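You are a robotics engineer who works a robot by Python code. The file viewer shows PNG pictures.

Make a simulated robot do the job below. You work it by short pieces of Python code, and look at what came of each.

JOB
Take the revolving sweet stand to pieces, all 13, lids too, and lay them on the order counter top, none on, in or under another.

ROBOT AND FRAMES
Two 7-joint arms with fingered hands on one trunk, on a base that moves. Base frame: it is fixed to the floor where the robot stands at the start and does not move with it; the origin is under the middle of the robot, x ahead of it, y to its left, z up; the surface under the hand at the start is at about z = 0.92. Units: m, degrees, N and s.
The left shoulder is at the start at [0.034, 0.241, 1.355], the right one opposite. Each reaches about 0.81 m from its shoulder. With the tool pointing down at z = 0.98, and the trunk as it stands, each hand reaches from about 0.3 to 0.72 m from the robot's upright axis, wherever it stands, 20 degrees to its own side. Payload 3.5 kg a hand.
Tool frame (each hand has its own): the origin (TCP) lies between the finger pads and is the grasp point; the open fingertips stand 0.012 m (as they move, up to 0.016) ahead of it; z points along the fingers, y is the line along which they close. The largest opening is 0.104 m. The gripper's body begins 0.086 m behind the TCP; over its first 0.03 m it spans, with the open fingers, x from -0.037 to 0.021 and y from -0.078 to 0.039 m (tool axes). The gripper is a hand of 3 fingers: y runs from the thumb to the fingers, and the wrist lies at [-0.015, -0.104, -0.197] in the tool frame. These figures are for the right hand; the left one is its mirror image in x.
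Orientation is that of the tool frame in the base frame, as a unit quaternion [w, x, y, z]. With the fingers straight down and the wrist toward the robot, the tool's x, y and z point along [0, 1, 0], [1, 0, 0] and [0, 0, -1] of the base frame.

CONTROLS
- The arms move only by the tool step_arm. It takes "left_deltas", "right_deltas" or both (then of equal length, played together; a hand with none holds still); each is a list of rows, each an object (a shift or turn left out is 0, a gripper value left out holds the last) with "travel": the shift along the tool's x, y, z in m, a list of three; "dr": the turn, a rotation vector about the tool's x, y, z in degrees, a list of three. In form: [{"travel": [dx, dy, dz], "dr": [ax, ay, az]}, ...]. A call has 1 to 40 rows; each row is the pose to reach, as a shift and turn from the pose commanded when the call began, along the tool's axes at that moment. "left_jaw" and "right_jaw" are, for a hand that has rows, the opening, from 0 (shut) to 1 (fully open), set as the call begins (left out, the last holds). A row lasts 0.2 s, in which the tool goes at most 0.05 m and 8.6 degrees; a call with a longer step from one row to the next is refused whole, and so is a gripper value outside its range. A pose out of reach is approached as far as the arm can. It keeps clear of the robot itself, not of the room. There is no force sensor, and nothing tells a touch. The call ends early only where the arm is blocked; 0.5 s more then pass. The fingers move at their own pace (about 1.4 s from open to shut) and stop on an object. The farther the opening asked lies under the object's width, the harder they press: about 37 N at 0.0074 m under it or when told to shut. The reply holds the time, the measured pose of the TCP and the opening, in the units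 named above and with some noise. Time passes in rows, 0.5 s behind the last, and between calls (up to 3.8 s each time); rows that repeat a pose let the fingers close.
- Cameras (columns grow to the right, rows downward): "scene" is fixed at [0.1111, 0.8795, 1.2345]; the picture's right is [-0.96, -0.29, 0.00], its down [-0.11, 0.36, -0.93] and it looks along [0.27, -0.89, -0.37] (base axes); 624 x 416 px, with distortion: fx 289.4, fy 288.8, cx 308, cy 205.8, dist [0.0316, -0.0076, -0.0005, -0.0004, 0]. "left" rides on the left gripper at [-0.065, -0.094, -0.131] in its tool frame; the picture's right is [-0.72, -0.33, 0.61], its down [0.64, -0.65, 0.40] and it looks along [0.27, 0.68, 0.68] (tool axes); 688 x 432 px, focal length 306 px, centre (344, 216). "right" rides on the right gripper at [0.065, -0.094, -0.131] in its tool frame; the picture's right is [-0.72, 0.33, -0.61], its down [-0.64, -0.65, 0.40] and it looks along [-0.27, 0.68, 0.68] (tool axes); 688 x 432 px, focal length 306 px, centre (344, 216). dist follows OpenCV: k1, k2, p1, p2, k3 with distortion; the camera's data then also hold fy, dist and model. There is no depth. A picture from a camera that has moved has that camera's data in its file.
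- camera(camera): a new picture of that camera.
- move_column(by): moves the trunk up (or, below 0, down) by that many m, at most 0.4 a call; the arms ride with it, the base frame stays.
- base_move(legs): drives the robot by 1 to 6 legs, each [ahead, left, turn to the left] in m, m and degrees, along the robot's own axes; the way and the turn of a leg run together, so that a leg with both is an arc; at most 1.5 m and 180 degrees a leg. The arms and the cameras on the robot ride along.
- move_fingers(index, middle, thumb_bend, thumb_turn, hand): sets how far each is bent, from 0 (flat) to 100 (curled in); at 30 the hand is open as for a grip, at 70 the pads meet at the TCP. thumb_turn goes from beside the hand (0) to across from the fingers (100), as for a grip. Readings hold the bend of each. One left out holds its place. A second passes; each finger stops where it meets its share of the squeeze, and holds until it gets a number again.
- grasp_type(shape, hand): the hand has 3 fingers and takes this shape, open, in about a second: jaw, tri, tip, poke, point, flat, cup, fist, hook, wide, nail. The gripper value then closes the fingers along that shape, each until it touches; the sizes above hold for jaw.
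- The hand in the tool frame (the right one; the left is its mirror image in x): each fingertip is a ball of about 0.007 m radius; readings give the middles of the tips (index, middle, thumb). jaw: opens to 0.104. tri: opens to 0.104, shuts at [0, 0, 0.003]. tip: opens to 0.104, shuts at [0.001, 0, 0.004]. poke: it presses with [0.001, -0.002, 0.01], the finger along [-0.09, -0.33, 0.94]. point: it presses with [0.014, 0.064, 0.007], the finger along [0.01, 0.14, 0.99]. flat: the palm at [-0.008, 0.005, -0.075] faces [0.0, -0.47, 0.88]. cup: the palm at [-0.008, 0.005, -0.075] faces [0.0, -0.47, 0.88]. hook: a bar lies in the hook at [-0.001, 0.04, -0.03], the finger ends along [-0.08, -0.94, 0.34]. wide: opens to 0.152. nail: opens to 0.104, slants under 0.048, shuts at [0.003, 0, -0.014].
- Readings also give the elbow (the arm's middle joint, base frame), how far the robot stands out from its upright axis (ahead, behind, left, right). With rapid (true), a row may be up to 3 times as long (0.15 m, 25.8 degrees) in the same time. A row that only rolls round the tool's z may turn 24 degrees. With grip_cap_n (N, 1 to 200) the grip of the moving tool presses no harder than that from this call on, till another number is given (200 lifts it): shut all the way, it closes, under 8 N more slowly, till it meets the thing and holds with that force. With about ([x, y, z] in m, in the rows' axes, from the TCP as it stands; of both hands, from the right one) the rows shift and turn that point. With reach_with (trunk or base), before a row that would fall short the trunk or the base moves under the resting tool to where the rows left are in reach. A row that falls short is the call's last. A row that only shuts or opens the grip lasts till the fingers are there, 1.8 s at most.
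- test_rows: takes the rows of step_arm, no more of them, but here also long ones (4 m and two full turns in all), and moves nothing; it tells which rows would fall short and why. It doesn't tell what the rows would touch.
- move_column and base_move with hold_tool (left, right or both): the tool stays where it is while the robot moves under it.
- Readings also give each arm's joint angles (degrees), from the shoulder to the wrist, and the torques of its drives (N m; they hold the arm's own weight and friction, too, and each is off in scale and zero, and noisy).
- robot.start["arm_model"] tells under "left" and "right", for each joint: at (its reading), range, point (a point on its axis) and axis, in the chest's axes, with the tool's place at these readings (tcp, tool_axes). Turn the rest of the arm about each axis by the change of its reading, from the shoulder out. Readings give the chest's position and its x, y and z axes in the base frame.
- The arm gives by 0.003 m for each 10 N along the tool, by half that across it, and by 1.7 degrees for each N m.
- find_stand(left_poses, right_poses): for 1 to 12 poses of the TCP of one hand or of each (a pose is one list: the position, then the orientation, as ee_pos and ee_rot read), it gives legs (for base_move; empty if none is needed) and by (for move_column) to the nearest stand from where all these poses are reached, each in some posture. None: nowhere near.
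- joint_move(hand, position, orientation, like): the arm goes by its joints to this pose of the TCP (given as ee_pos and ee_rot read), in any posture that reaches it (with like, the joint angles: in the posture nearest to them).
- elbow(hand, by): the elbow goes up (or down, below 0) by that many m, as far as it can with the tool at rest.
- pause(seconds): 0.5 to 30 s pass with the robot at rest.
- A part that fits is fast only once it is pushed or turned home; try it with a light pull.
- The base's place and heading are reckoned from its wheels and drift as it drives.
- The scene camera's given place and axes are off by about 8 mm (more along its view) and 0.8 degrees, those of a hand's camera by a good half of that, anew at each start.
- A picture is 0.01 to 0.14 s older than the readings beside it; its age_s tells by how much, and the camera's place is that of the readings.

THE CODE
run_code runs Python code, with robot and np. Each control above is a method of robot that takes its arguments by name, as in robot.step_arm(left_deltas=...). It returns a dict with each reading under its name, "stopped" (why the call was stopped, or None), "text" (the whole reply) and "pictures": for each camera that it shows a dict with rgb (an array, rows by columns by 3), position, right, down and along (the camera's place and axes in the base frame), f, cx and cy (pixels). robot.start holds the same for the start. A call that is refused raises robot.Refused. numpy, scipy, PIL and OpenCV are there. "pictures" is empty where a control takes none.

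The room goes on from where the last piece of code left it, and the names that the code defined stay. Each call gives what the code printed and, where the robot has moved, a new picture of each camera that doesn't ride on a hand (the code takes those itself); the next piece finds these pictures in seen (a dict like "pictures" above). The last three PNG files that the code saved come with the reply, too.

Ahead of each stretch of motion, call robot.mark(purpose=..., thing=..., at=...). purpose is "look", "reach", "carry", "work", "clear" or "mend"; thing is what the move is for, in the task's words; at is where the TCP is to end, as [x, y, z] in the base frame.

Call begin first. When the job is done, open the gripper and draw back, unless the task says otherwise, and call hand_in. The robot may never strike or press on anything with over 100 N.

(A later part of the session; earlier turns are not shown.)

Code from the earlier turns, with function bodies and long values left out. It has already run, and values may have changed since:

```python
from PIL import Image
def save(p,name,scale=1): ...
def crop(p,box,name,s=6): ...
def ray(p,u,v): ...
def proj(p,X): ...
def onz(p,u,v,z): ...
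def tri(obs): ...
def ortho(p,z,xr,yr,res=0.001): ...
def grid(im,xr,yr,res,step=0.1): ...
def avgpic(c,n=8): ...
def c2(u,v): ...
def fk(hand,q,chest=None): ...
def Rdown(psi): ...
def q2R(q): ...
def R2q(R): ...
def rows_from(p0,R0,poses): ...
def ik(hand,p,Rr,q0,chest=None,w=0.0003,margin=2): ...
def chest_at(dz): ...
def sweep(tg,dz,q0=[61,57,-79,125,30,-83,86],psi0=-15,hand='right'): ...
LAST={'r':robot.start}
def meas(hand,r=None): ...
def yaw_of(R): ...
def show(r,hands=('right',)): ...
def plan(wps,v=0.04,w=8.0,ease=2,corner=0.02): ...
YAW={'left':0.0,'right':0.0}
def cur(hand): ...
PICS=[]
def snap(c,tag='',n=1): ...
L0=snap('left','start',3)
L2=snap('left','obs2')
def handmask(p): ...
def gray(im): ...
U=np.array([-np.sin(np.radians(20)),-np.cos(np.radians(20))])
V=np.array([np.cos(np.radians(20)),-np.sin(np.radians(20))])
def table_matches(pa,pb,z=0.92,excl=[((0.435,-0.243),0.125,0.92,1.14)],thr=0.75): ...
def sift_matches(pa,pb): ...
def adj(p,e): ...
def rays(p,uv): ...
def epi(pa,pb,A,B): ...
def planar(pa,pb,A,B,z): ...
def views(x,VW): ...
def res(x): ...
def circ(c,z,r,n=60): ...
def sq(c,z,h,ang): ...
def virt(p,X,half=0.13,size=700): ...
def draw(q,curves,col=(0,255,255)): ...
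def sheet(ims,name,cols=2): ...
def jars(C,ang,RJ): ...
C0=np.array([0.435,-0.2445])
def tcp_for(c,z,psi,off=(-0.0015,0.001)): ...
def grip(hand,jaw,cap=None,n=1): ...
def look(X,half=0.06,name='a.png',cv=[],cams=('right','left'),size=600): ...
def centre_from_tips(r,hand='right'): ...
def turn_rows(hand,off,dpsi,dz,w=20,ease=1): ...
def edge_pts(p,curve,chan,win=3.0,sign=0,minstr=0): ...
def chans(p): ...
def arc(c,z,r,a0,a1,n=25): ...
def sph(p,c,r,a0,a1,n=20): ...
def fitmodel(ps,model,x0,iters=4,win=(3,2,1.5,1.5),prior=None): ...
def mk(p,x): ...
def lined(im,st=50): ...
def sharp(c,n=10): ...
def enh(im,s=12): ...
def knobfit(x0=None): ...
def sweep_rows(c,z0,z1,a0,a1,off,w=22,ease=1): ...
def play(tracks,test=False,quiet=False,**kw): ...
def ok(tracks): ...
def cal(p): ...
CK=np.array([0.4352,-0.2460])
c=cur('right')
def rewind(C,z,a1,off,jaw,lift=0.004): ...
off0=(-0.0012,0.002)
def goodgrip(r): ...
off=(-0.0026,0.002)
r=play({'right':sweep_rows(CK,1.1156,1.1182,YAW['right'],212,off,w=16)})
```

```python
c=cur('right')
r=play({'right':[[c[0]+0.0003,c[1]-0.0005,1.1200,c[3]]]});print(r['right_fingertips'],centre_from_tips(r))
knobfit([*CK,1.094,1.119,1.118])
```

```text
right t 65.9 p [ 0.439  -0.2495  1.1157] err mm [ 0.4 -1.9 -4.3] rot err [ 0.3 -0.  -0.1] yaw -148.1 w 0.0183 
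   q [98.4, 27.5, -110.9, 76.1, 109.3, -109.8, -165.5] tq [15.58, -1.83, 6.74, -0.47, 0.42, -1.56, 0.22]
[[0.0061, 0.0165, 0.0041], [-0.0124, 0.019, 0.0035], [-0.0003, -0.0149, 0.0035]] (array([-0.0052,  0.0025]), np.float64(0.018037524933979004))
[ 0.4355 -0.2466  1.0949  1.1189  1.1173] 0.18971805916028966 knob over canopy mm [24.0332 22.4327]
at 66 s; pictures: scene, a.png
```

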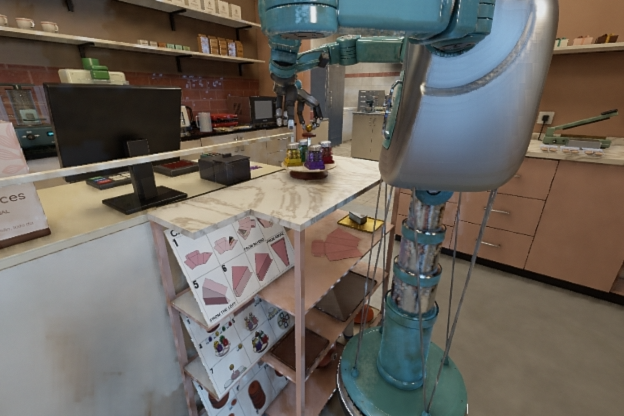

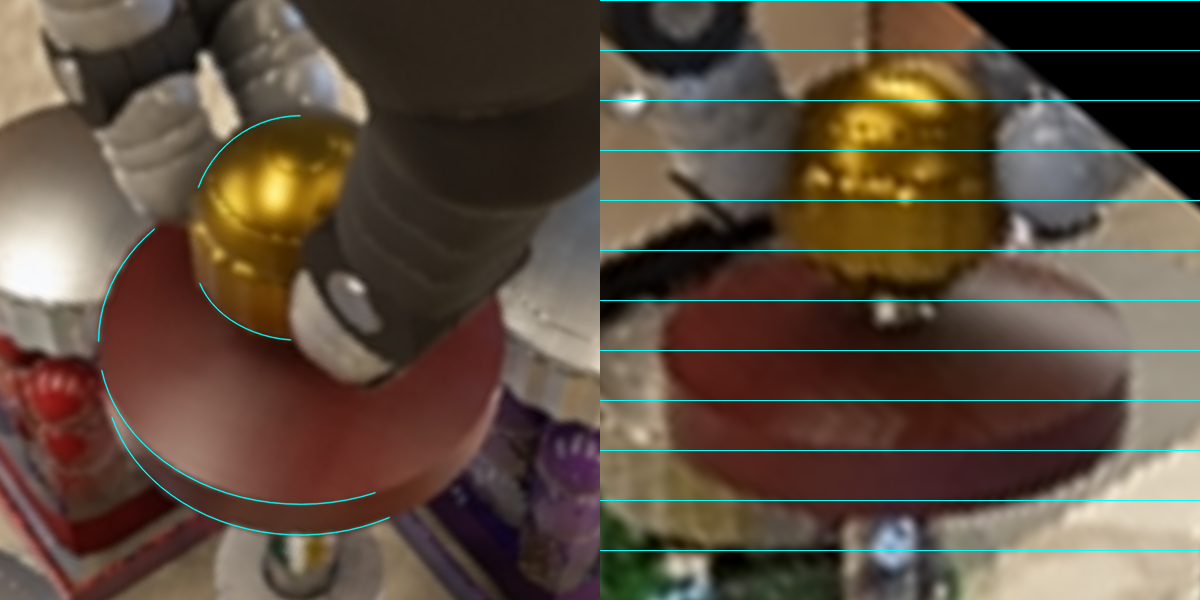

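```python
def knobstroke(z):
    robot.mark(purpose='reach',thing='knob of the sweet stand',at=[float(x) for x in tcp_for(CK,z,-103,off0)[:3]])
    r=rewind(CK,z,-103,off0,0.42,lift=0.002)
    robot.mark(purpose='work',thing='knob of the sweet stand',at=[float(x) for x in tcp_for(CK,z+0.004,212,off0)[:3]])
    r=grip('right',0.0,14);print(centre_from_tips(r))
    if goodgrip(r):
        tr=sweep_rows(CK,z-0.0002,z+0.0042,YAW['right'],212,(-0.0027,0.002),w=17)
        s=np.linspace(0,1,len(tr));tr[:,2]=z+0.0012*s+0.0035*s**3
        r=play({'right':tr});print(r['right_fingertips'],centre_from_tips(r))
    knobfit([*CK,1.094,z+0.0045,z+0.003])
knobstroke(1.1158)
```

```text
right t 70.4 p [ 0.4375 -0.244   1.1153] err mm [ 0.7  0.3 -0.5] rot err [-0.3 -0.2 -0.2] yaw -103.2 w 0.0438 
   q [105.4, 28.3, -117.3, 97.1, 91.7, -104.4, 168.0] tq [11.46, -1.05, 4.77, -0.44, -0.17, -0.81, 0.13]
right t 72.1 p [ 0.4374 -0.2458  1.1151] err mm [ 0.6 -1.5 -0.7] rot err [-0.1 -0.1 -0.1] yaw -103.1 w 0.0214 
   q [105.2, 28.3, -117.3, 97.1, 91.6, -104.4, 167.8] tq [11.44, -1.45, 5.37, -0.62, -0.16, -0.33, 0.16]
   tips [[0.006, 0.0177, 0.0038], [-0.011, 0.0191, 0.0043], [0.0002, -0.0162, 0.0029]] [61.0, 61.0, 62.0, 100.0]
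(array([-0.0039,  0.0019]), np.float64(0.01858784623995076))
right t 76.5 p [ 0.4393 -0.2482  1.1183] err mm [ 1.  -1.  -2.2] rot err [ 0.6  0.4 -0.4] yaw -148.4 w 0.0201 
   q [98.4, 27.7, -109.9, 75.9, 109.5, -110.8, -165.3] tq [13.47, -2.26, 6.37, -0.5, 0.68, -0.42, 0.06]
[[0.0066, 0.0171, 0.0045], [-0.011, 0.0191, 0.0043], [0.0013, -0.0148, 0.0021]] (array([-0.004 ,  0.0025]), np.float64(0.01805515107903205))
[ 0.4362 -0.2473  1.0946  1.1194  1.119 ] 0.19843349448327174 knob over canopy mm [24.7722 24.3443]
at 77 s; pictures: scene, a.png
```

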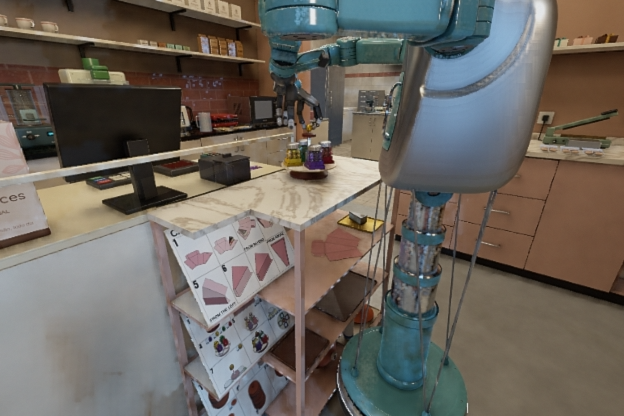

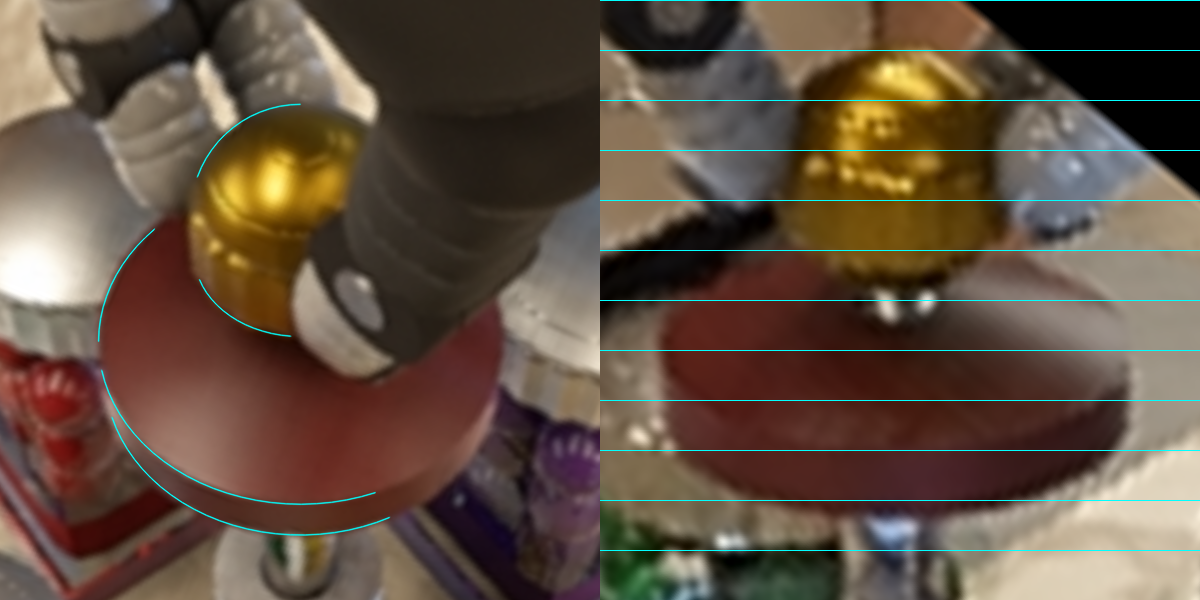

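```python
knobstroke(1.1170)
```

```text
right t 80.9 p [ 0.436  -0.2442  1.1167] err mm [-0.8  0.1 -0.3] rot err [ 0.2 -0.1 -0.1] yaw -103.1 w 0.0445 
   q [105.1, 28.2, -117.6, 97.0, 91.6, -103.8, 167.7] tq [11.12, -1.6, 5.23, -0.92, -0.18, -0.77, 0.13]
right t 83.0 p [ 0.4362 -0.2443  1.1148] err mm [-0.6  0.  -2.2] rot err [ 0.2 -0.1  0. ] yaw -103.0 w 0.0233 
   q [105.0, 28.3, -117.5, 96.9, 91.4, -103.8, 167.6] tq [11.58, -1.53, 5.25, -0.51, 0.1, -0.48, 0.14]
   tips [[0.0065, 0.0176, 0.0043], [-0.0105, 0.0198, 0.002], [0.0009, -0.0151, 0.0019]] [61.0, 61.0, 62.0, 100.0]
(array([-0.0041,  0.0026]), np.float64(0.01837272939672178))
right t 87.5 p [ 0.4379 -0.2475  1.1205] err mm [-0.4 -0.3 -1.2] rot err [-0.1  0.1  0.1] yaw -147.9 w 0.0212 
   q [99.2, 27.1, -111.8, 76.2, 110.0, -109.6, -165.4] tq [12.94, -1.85, 5.51, -0.35, 0.3, -0.4, 0.17]
[[0.0061, 0.0171, 0.0038], [-0.0107, 0.0192, 0.0039], [-0.0002, -0.015, 0.0023]] (array([-0.0043,  0.0025]), np.float64(0.017930992938922224))
[ 0.4353 -0.2457  1.0931  1.1236  1.1194] 0.21141995028270863 knob over canopy mm [30.5622 26.3339]
at 88 s; pictures: scene, a.png
```

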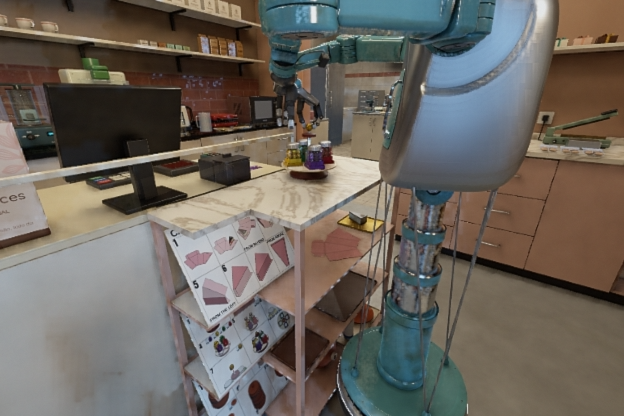

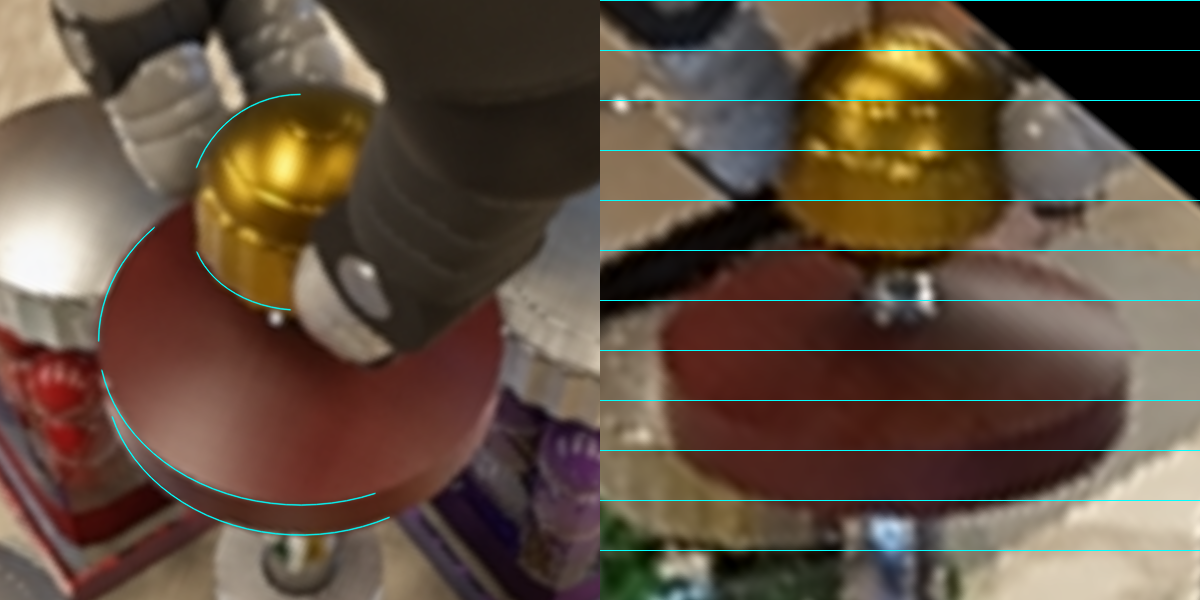

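```python
c=cur('right')
robot.mark(purpose='carry',thing='knob of the sweet stand',at=[c[0],c[1],1.14])
r=play({'right':[[c[0],c[1],z,c[3]] for z in (1.1245,1.130,1.138)]});print(r['right_fingertips'])
Rn=cal(sharp('right',4));Ln=cal(sharp('left',4))
sheet([virt(Rn,[*CK,1.115],0.04,600)['rgb'],lined(virt(Ln,[*CK,1.115],0.04,600)['rgb'])],'a.png')
save(Rn,'b.png',2)
```

```text
right t 88.5 p [ 0.439  -0.2489  1.1387] err mm [ 0.7 -1.7  0.7] rot err [-0.2 -0.1 -0.1] yaw -148.1 w 0.0213 
   q [100.8, 27.5, -110.7, 76.6, 110.7, -111.7, -165.1] tq [12.55, -0.99, 5.1, -0.93, 0.09, -0.87, 0.12]
[[0.0061, 0.0171, 0.0038], [-0.0107, 0.0192, 0.0039], [-0.0002, -0.015, 0.0023]]
at 89 s; pictures: scene, a.png, b.png
```

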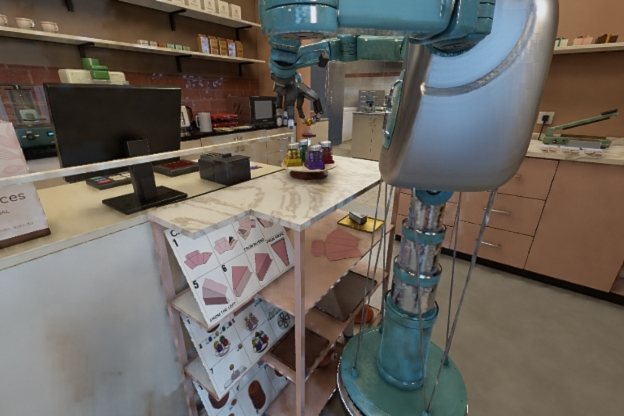

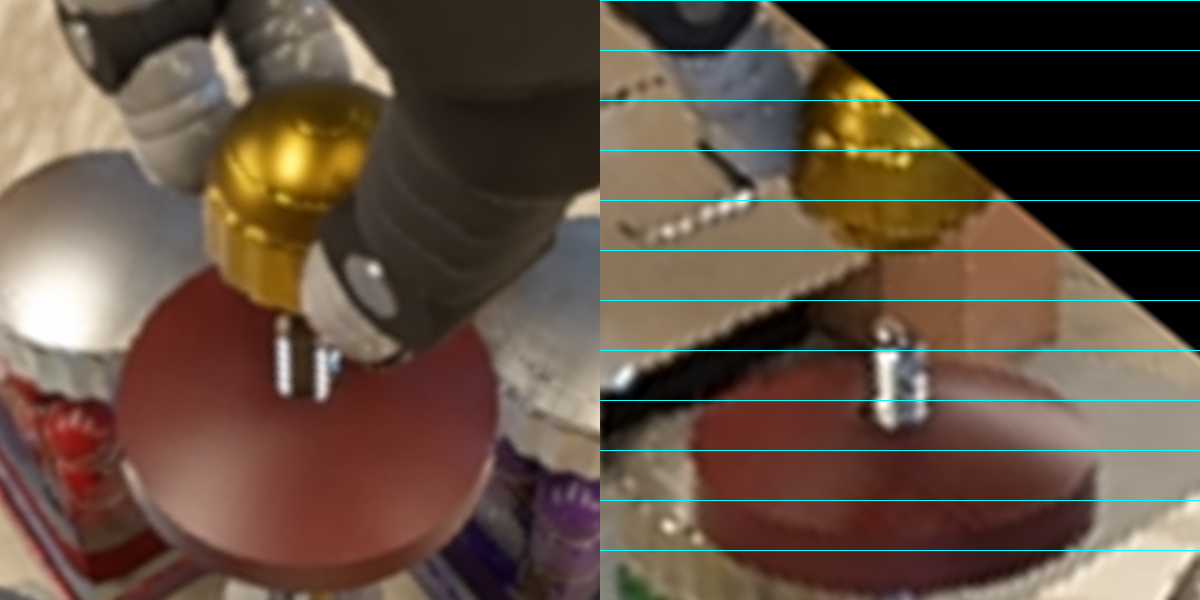

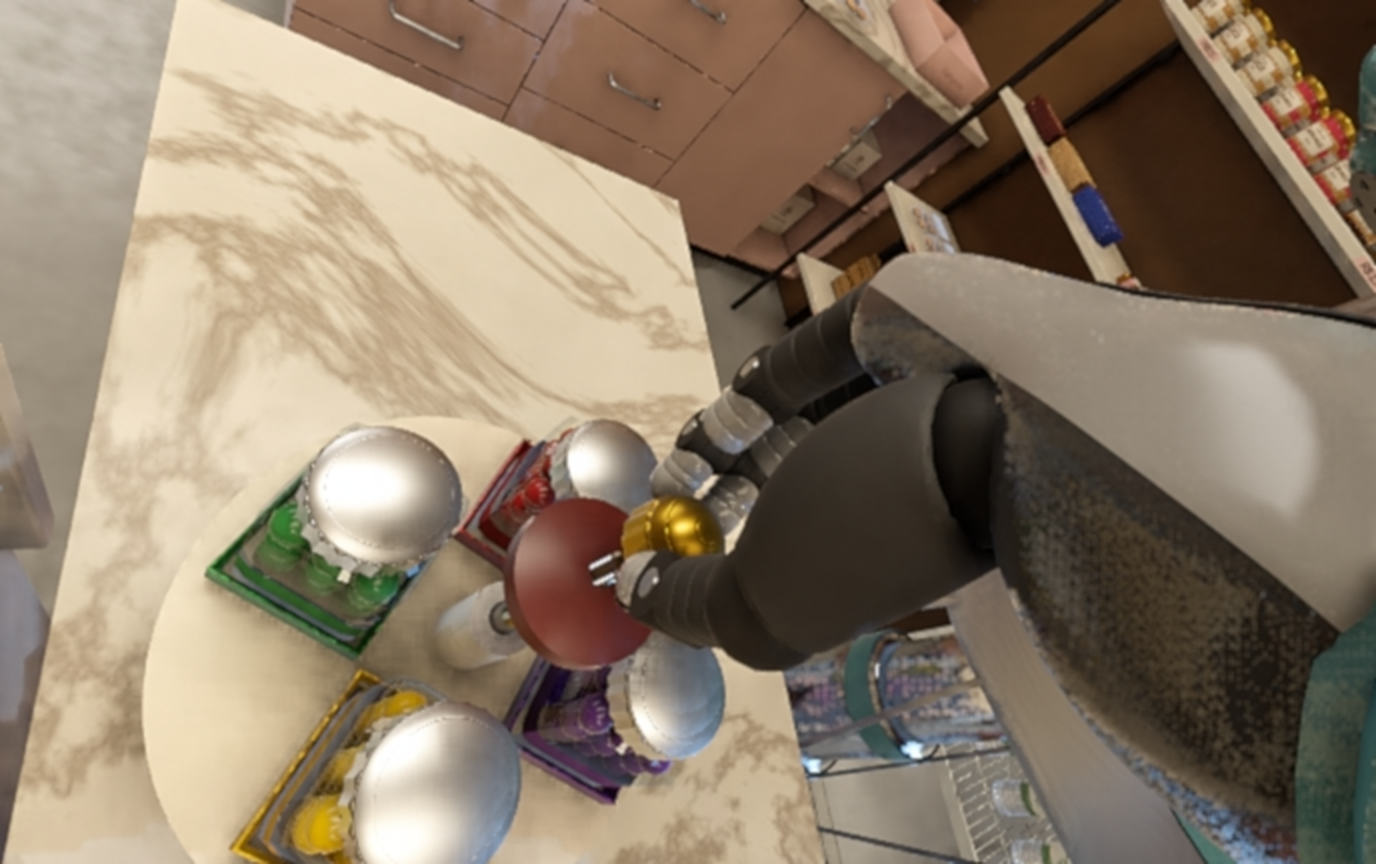

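```python
Rs=[p for p in PICS if p['cam']=='right']
for i,p in enumerate(Rs): print(i,p['tag'],np.round(p['position'],3),end=' | ')
print()
sel=[cal(p) for p in (Rs[0],Rs[1],Rs[2],Rs[3],Rs[5],Rs[7],Rs[-1],Rs[-2])]+[cal(p) for p in Rs if abs(p['position'][0]-0.326)<0.02 and p['position'][1]<-0.27 and p['position'][2]<1.3][:2]+[cal(L0),cal(L2)]
ex=[((0.435,-0.246),0.125,0.926,1.14)]
allm=[]
for i in range(len(sel)):
    for j in range(i+1,len(sel)):
        if np.linalg.norm(sel[i]['position']-sel[j]['position'])<0.08: continue
        m=table_matches(sel[i],sel[j],0.926,ex,0.7)
        if len(m)>=3:
            X=np.array([tri([(sel[i],*a),(sel[j],*b)])[0] for a,b in m]);e=np.median([tri([(sel[i],*a),(sel[j],*b)])[1][0] for a,b in m])
            print(i,j,len(m),'z %.4f +- %.4f'%(np.median(X[:,2]),X[:,2].std()),'at',np.round(X[:,:2].mean(0),2),e);allm.append((i,j,m))
ZT=0.926
xr=(-0.05,0.85);yr=(-0.9,0.45)
acc=np.zeros((900,1350,3));wt=np.zeros((900,1350,1))
for p in (sel[1],sel[2],sel[5],sel[6],sel[-1],sel[-2]):
    q=dict(p);q['rgb']=handmask(p)*255;m=(ortho(q,ZT,xr,yr)>250)[:900,:1350,None];acc+=ortho(p,ZT,xr,yr)[:900,:1350]*m;wt+=m
Image.fromarray(grid((acc/np.maximum(wt,1)).astype(np.uint8),xr,yr,0.001)).save('a.png')
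```

```text
0 start [ 0.3   -0.343  1.519] | 1 above [ 0.36  -0.156  1.372] | 2 near [ 0.497 -0.148  1.312] | 3 atknob [ 0.503 -0.148  1.244] | 4  [ 0.503 -0.148  1.244] | 5  [ 0.385 -0.139  1.244] | 6  [ 0.487 -0.353  1.25 ] | 7  [ 0.486 -0.352  1.243] | 8 prepull [ 0.487 -0.352  1.242] | 9 pull [ 0.488 -0.351  1.244] | 10 pull [ 0.487 -0.352  1.244] | 11 avg [ 0.487 -0.351  1.244] | 12 avg [ 0.499 -0.345  1.243] | 13 avg [ 0.507 -0.339  1.244] | 14 avg [ 0.554 -0.24   1.243] | 15 avg [ 0.532 -0.178  1.244] | 16 avg [ 0.549 -0.248  1.248] | 17 avg [ 0.549 -0.248  1.248] | 18 avg [ 0.536 -0.247  1.283] | 19 avg [ 0.519 -0.164  1.244] | 20 avg [ 0.52  -0.163  1.244] | 21 avg [ 0.554 -0.253  1.246] | 22 avg [ 0.555 -0.254  1.246] | 23 avg [ 0.555 -0.254  1.247] | 24 avg [ 0.326 -0.287  1.246] | 25 avg [ 0.553 -0.254  1.248] | 26 avg [ 0.553 -0.254  1.25 ] | 27 avg [ 0.554 -0.256  1.249] | 28 avg [ 0.552 -0.252  1.251] | 29 avg [ 0.554 -0.252  1.269] | 
0 1 6 z 0.9348 +- 0.0012 at [ 0.59 -0.04] 0.0001
0 2 3 z 0.9307 +- 0.0002 at [ 0.43 -0.51] 0.001
0 6 12 z 0.9276 +- 0.0003 at [ 0.42 -0.49] 0.0009499999999999999
0 7 11 z 0.9279 +- 0.0003 at [ 0.41 -0.5 ] 0.0006
0 9 6 z 0.9239 +- 0.0008 at [ 0.6  -0.03] 0.0005499999999999999
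2 6 5 z 0.9273 +- 0.0006 at [ 0.42 -0.54] 0.0011
2 7 5 z 0.9239 +- 0.0009 at [ 0.42 -0.54] 0.0009
4 6 3 z 0.9301 +- 0.0003 at [ 0.36 -0.57] 0.0003
4 7 3 z 0.9298 +- 0.0000 at [ 0.36 -0.57] 0.0004
4 9 3 z 0.9196 +- 0.0010 at [ 0.58 -0.1 ] 0.0003
5 6 6 z 0.9250 +- 0.0012 at [ 0.17 -0.42] 0.00025
5 7 5 z 0.9286 +- 0.0006 at [ 0.17 -0.42] 0.0001
8 10 13 z 0.9249 +- 0.0007 at [ 0.33 -0.01] 0.0002
9 10 19 z 0.9285 +- 0.0007 at [ 0.46 -0.05] 0.0007
at 89 s; pictures: a.png
```

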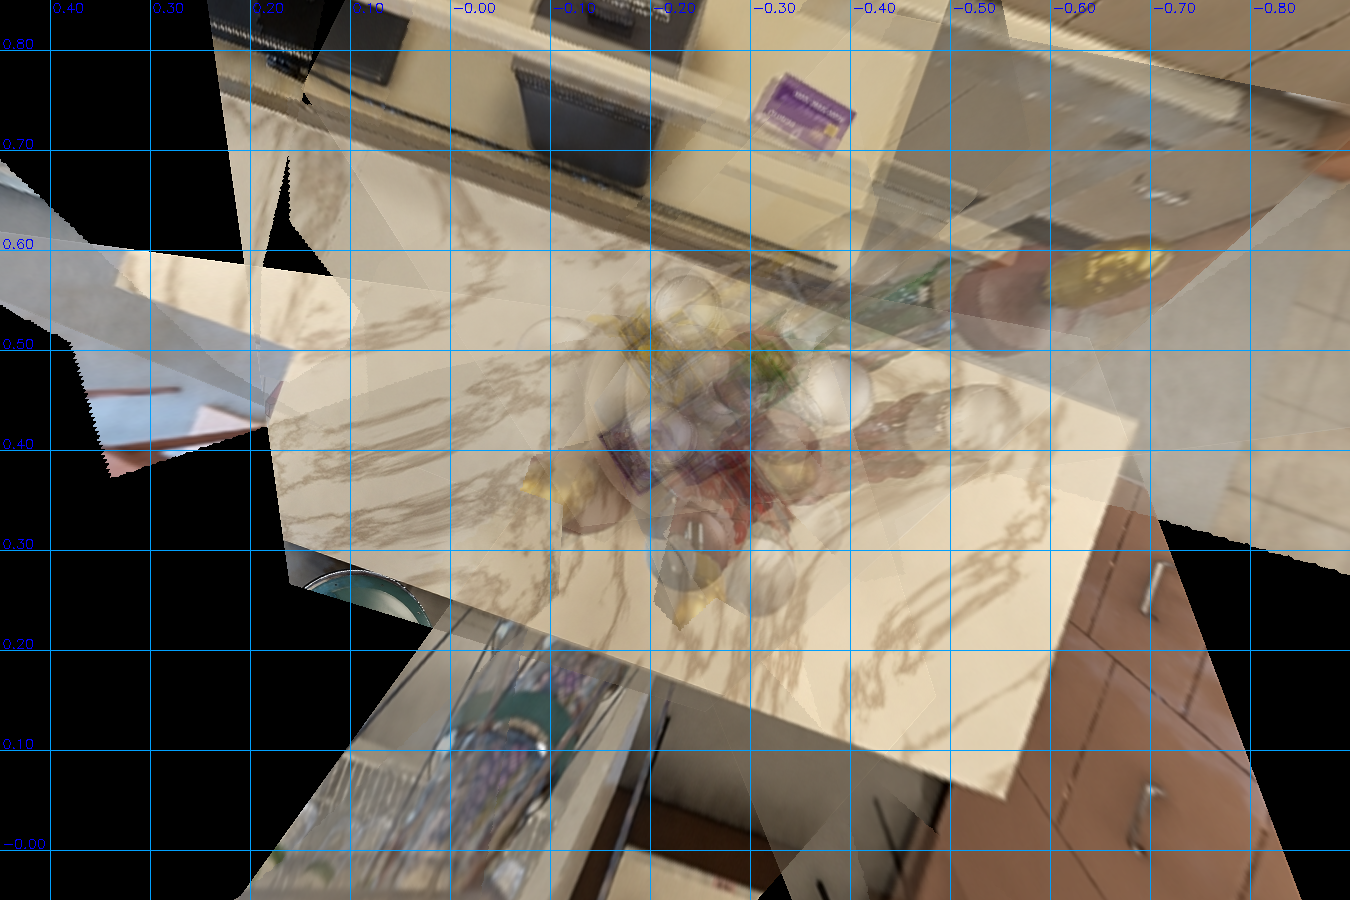

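```python
ZT=0.927
def uv2(u,v): return u*U+v*V
def slow(p,z1,v=0.008):
    n=max(1,int(np.ceil(abs(z1-p[2])/v)));return np.array([[p[0],p[1],p[2]+(z1-p[2])*(k+1)/n,p[3]] for k in range(n)])
def plan2(wps,v=0.045,w=8.2,ease0=2,ease1=2,corner=0.03):
    W=np.array(wps,float)
    seg=np.array([max(np.linalg.norm(W[i+1,:3]-W[i,:3])/v,abs(W[i+1,3]-W[i,3])/w,1e-6) for i in range(len(W)-1)])
    s=np.r_[0,np.cumsum(seg)];ds=0.02;k=int(corner/v/ds)
    ss=np.arange(-k*ds,s[-1]+k*ds+ds,ds)
    D=np.stack([np.interp(ss,s,W[:,j]) for j in range(4)],1)
    if k>0:
        Dp=np.vstack([np.repeat(D[:1],k,0),D,np.repeat(D[-1:],k,0)])
        D=np.stack([np.convolve(Dp[:,j],np.ones(2*k+1)/(2*k+1),'valid') for j in range(4)],1)
    dd=np.maximum(np.linalg.norm(np.diff(D[:,:3],axis=0),axis=1)/v,np.abs(np.diff(D[:,3]))/w)+1e-9
    s2=np.r_[0,np.cumsum(dd)];tot=s2[-1];n=1
    while True:
        sp=np.array([min(1,(i+1)/(ease0+1),(n-i)/(ease1+1)) for i in range(n)])
        if sp.sum()>=tot: break
        n+=1
    u=np.cumsum(sp)/sp.sum()*tot
    out=np.stack([np.interp(u,s2,D[:,j]) for j in range(4)],1);out[-1]=W[-1];return out
PL={'knob':uv2(0.41,0.44),'canopy':uv2(0.41,0.535)}
c=cur('right');d=tcp_for(PL['knob'],0.955,110,(-0.004,0.002))
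tr=plan2([c,[c[0]-0.04,c[1]-0.09,1.145,190],[d[0]+0.01,d[1]+0.02,1.04,128],[d[0],d[1],0.985,113],d])
tr=np.vstack([tr,slow(d,0.9395,0.006)])
print(np.round(tr,3))
robot.mark(purpose='carry',thing='knob of the sweet stand',at=[float(x) for x in tr[-1][:3]])
if ok({'right':tr}):
    r=play({'right':tr});print(r['right_fingertips'])
    Rn=cal(sharp('right',4));sheet([virt(Rn,[*PL['knob'],0.94],0.04,600)['rgb']],'a.png',1)
```

```text
[[  0.434  -0.258   1.139 209.347]
 [  0.424  -0.28    1.141 204.042]
 [  0.409  -0.312   1.143 196.084]
 [  0.395  -0.342   1.141 188.127]
 [  0.38   -0.366   1.128 180.169]
 [  0.364  -0.389   1.115 172.211]
 [  0.349  -0.413   1.101 164.253]
 [  0.334  -0.436   1.088 156.295]
 [  0.319  -0.459   1.074 148.338]
 [  0.304  -0.483   1.061 140.38 ]
 [  0.289  -0.506   1.047 132.422]
 [  0.278  -0.523   1.027 124.464]
 [  0.273  -0.534   0.997 116.506]
 [  0.27   -0.539   0.97  111.604]
 [  0.27   -0.539   0.955 110.   ]
 [  0.27   -0.539   0.95  110.   ]
 [  0.27   -0.539   0.945 110.   ]
 [  0.27   -0.539   0.94  110.   ]]
18 rows: every row is in reach
right t 92.5 p [ 0.2697 -0.5385  0.9396] err mm [-0.5  0.5  0.1] rot err [-0.2 -0.2 -0.1] yaw 109.9 w 0.0215 
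   q [70.0, 73.6, -114.6, 57.7, 139.5, -77.3, -145.7] tq [5.97, 2.83, 3.5, -0.92, 0.32, -0.62, 0.2]
[[0.0061, 0.0171, 0.0038], [-0.0107, 0.0192, 0.0039], [-0.001, -0.0152, 0.0016]]
at 92 s; pictures: scene, a.png
```

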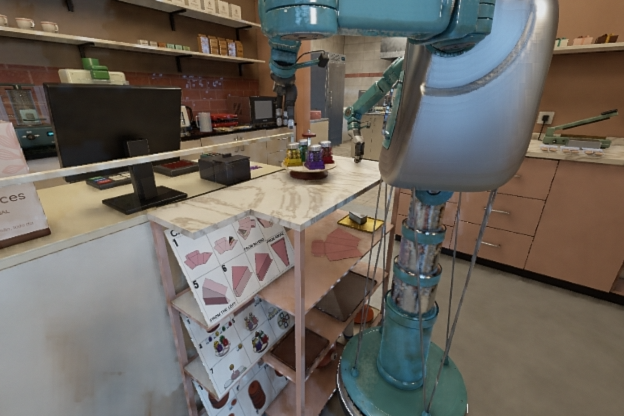

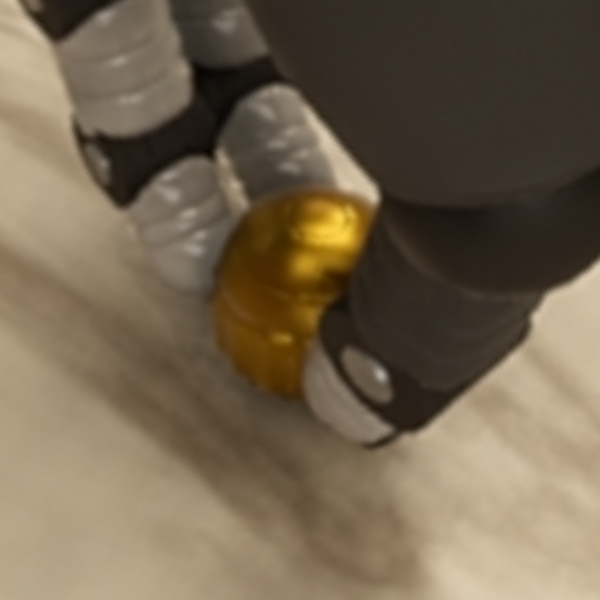

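```python
def zmatch(pa,others,z=0.927):
    for k,pb in enumerate(others):
        m=table_matches(pa,pb,z,ex,0.7)
        if len(m)>=2:
            T=[tri([(pa,*a),(pb,*b)]) for a,b in m];X=np.array([t[0] for t in T])
            print(k,len(m),'z %.4f +- %.4f'%(np.median(X[:,2]),X[:,2].std()),'at',np.round(X[:,:2].mean(0),2),np.median([t[1][0] for t in T]))
zmatch(Rn,sel[:8])
save(Rn,'a.png',2)
```

```text
5 9 z 0.9249 +- 0.0002 at [ 0.16 -0.38] 0.0007
6 12 z 0.9248 +- 0.0001 at [ 0.16 -0.45] 0.001
7 12 z 0.9253 +- 0.0001 at [ 0.15 -0.45] 0.00095
at 92 s; pictures: a.png
```

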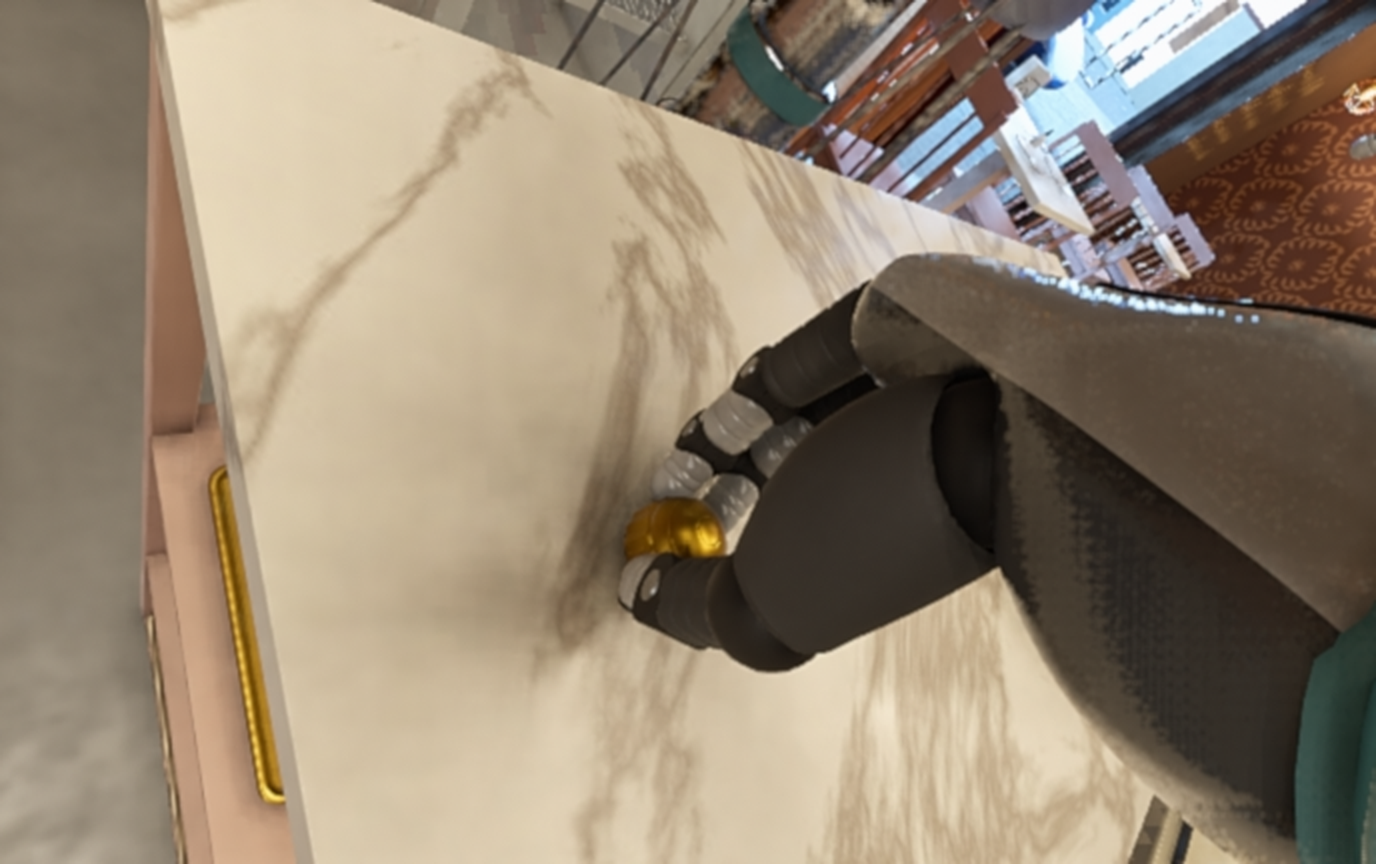

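```python
ZT=0.925
c=cur('right')
r=play({'right':[[c[0],c[1],0.9363,c[3]]]});print(r['right_fingertips'])
Rn=cal(sharp('right',4));sheet([virt(Rn,[*PL['knob'],0.937],0.04,600)['rgb']],'a.png',1)
```

```text
right t 92.8 p [ 0.2698 -0.5386  0.9381] err mm [-0.4  0.4  1.8] rot err [-0.2 -0.2  0. ] yaw 110.0 w 0.0217 
   q [69.5, 73.2, -114.5, 57.2, 139.8, -77.2, -146.1] tq [4.86, 1.86, 3.54, -1.07, 0.51, -0.29, 0.06]
[[0.006, 0.0171, 0.003], [-0.0114, 0.0187, 0.0034], [-0.001, -0.0152, 0.0016]]
at 93 s; pictures: scene, a.png
```

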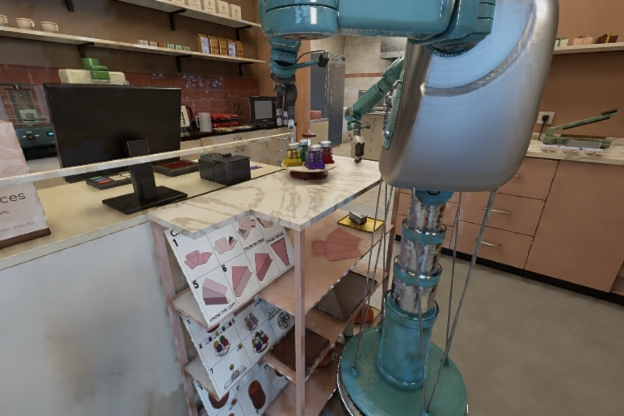

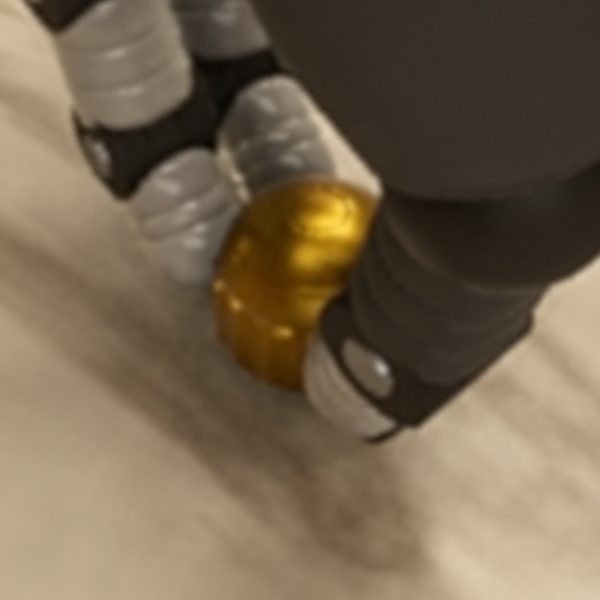

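```python
CK=np.array([0.4355,-0.2460])
c=cur('right')
robot.mark(purpose='clear',thing='knob of the sweet stand',at=[c[0],c[1],0.98])
r=play({'right':[c,[c[0],c[1],0.9378,c[3]],[c[0],c[1],0.945,c[3]],[c[0],c[1],0.975,c[3]]]},right_jaw=0.74)
Rn=cal(sharp('right',3));im1=virt(Rn,[*PL['knob'],0.937],0.04,600)['rgb']
c=cur('right');g=tcp_for(CK,1.0935,10,(-0.002,0.001))
tr=plan2([c,[c[0]+0.02,c[1]+0.04,1.10,85],[g[0]-0.02,g[1]-0.04,1.16,30],[g[0],g[1],1.135,14],[g[0],g[1],1.11,10]],ease0=1,ease1=1)
tr=np.vstack([tr,slow(tr[-1],1.0935,0.009)])
robot.mark(purpose='reach',thing='canopy of the sweet stand',at=[float(x) for x in g[:3]])
if ok({'right':tr}):
    r=play({'right':tr});print(r['right_fingertips'])
Rn=cal(sharp('right',3))
sheet([im1,draw(virt(Rn,[*CK,1.09],0.05,600),[circ(CK,1.094,0.0275)])],'a.png')
```

```text
right t 95.5 p [ 0.271  -0.5406  0.9736] err mm [ 0.8 -1.6 -1.4] rot err [-0.2 -0.3  0. ] yaw 110.0 w 0.0741 
   q [75.0, 78.4, -112.3, 63.7, 134.3, -80.3, -140.8] tq [4.83, 1.5, 3.85, -1.14, 0.6, -0.68, 0.12]
16 rows: every row is in reach
right t 99.1 p [ 0.4329 -0.2436  1.0923] err mm [-1.3  0.6 -1.2] rot err [-0.1  0.1 -0. ] yaw 10.0 w 0.0741 
   q [84.5, 65.8, -97.8, 126.5, 45.4, -59.9, 63.8] tq [7.48, 0.01, 5.65, 1.12, -0.66, 0.61, 0.18]
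[[0.0049, 0.0451, 0.0043], [-0.0115, 0.0462, 0.0041], [-0.0004, -0.0468, 0.0031]]
at 99 s; pictures: scene, a.png
```

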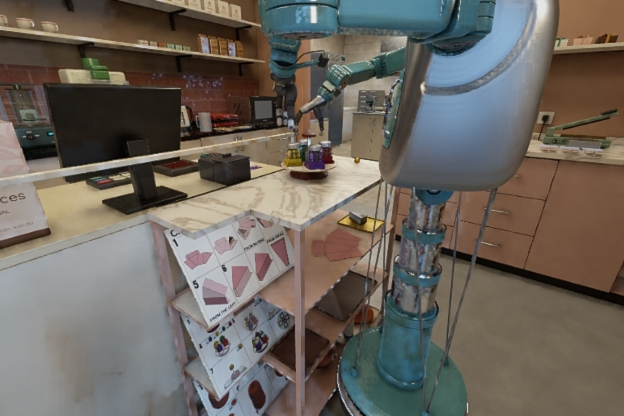

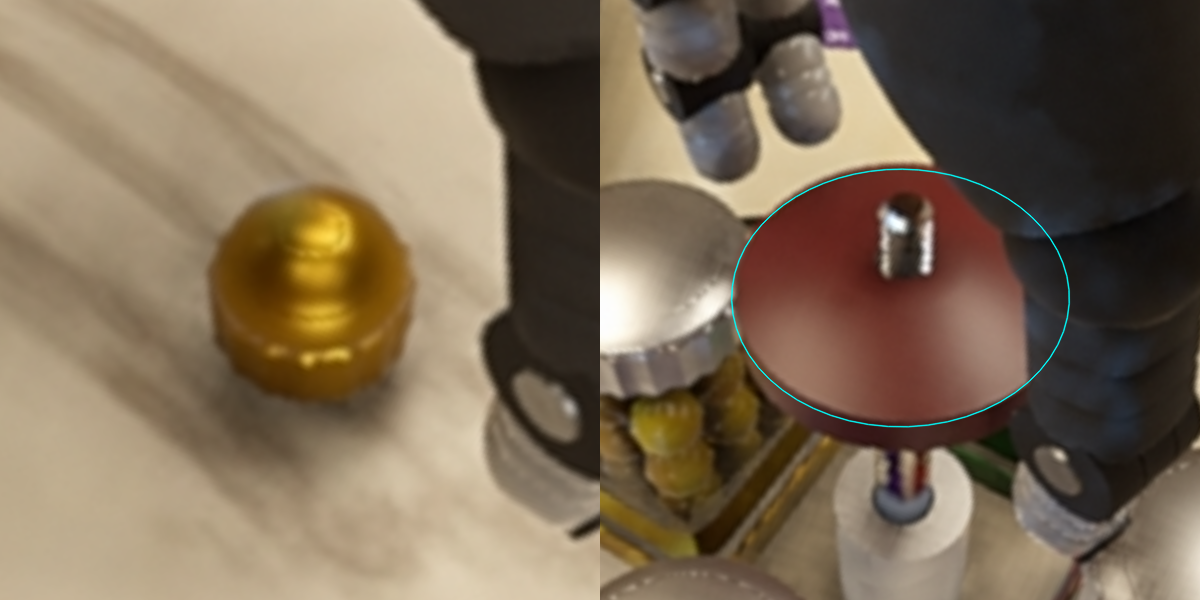

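```python
c=cur('right')
robot.mark(purpose='carry',thing='canopy of the sweet stand',at=[c[0],c[1],1.10])
r=grip('right',0.0,14);print(centre_from_tips(r))
r=play({'right':[[c[0],c[1],1.0955,c[3]],[c[0],c[1],1.098,c[3]]]});print(r['right_fingertips'])
Rn=cal(sharp('right',3));Ln=cal(sharp('left',3))
sheet([draw(virt(Rn,[*CK,1.09],0.05,600),[circ(CK,1.094,0.0275)]),lined(virt(Ln,[*C0,1.10],0.035,600)['rgb'])],'a.png')
```

```text
right t 100.6 p [ 0.4333 -0.2433  1.0929] err mm [-0.9  0.9 -0.6] rot err [ 0.  0. -0.] yaw 10.0 w 0.0492 
   q [84.5, 65.9, -97.8, 126.6, 45.5, -59.9, 63.8] tq [7.8, -0.11, 5.83, 0.91, -0.69, 0.46, 0.18]
   tips [[0.0055, 0.0312, 0.0039], [-0.0111, 0.0327, 0.0043], [0.0002, -0.0332, 0.0027]] [52.0, 51.0, 50.0, 100.0]
(array([-0.0057, -0.0003]), np.float64(0.03343196966616033))
right t 101.4 p [ 0.4355 -0.2442  1.0967] err mm [ 1.3  0.  -1.3] rot err [ 0.  0. -0.] yaw 10.0 w 0.041 
   q [84.9, 65.8, -97.4, 126.5, 46.3, -60.2, 63.3] tq [8.21, -0.13, 5.92, 1.28, -0.09, -0.04, 0.05]
[[0.0064, 0.0282, 0.004], [-0.0114, 0.0302, 0.0048], [-0.0005, -0.0276, 0.0027]]
at 101 s; pictures: scene, a.png
```

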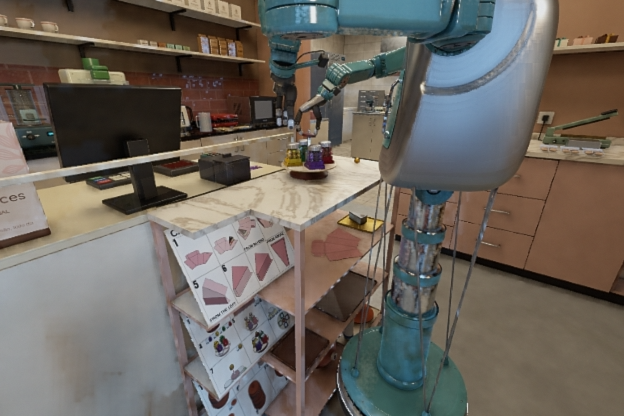

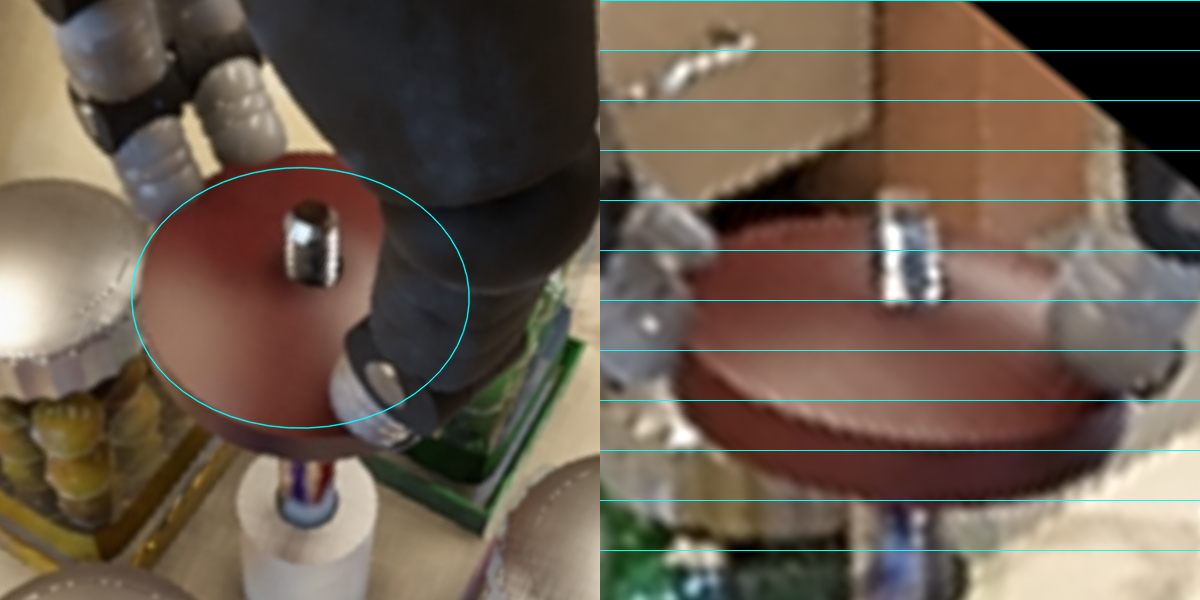

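```python
def tips_world(r,hand='right'):
    p,Rm=meas(hand,r);return [p+Rm@np.array(t) for t in r[hand+'_fingertips']]
tw=tips_world(r)
ims=[]
for q in (Rn,Ln):
    v=virt(q,[*CK,1.095],0.05,750)
    ims.append(draw(v,[sph(v,t,0.007,0,360,40) for t in tw]+[np.array([t]) for t in tw]))
sheet(ims,'a.png')
rl=LAST['r'];twl=tips_world(rl,'left')
v=virt(Ln,np.mean(twl,0),0.08,750);v2=virt(Ln,twl[2],0.03,750)
sheet([draw(x,[sph(x,t,0.007,0,360,40) for t in twl]) for x in (v,v2)],'b.png')
```

```text
at 101 s; pictures: a.png, b.png
```

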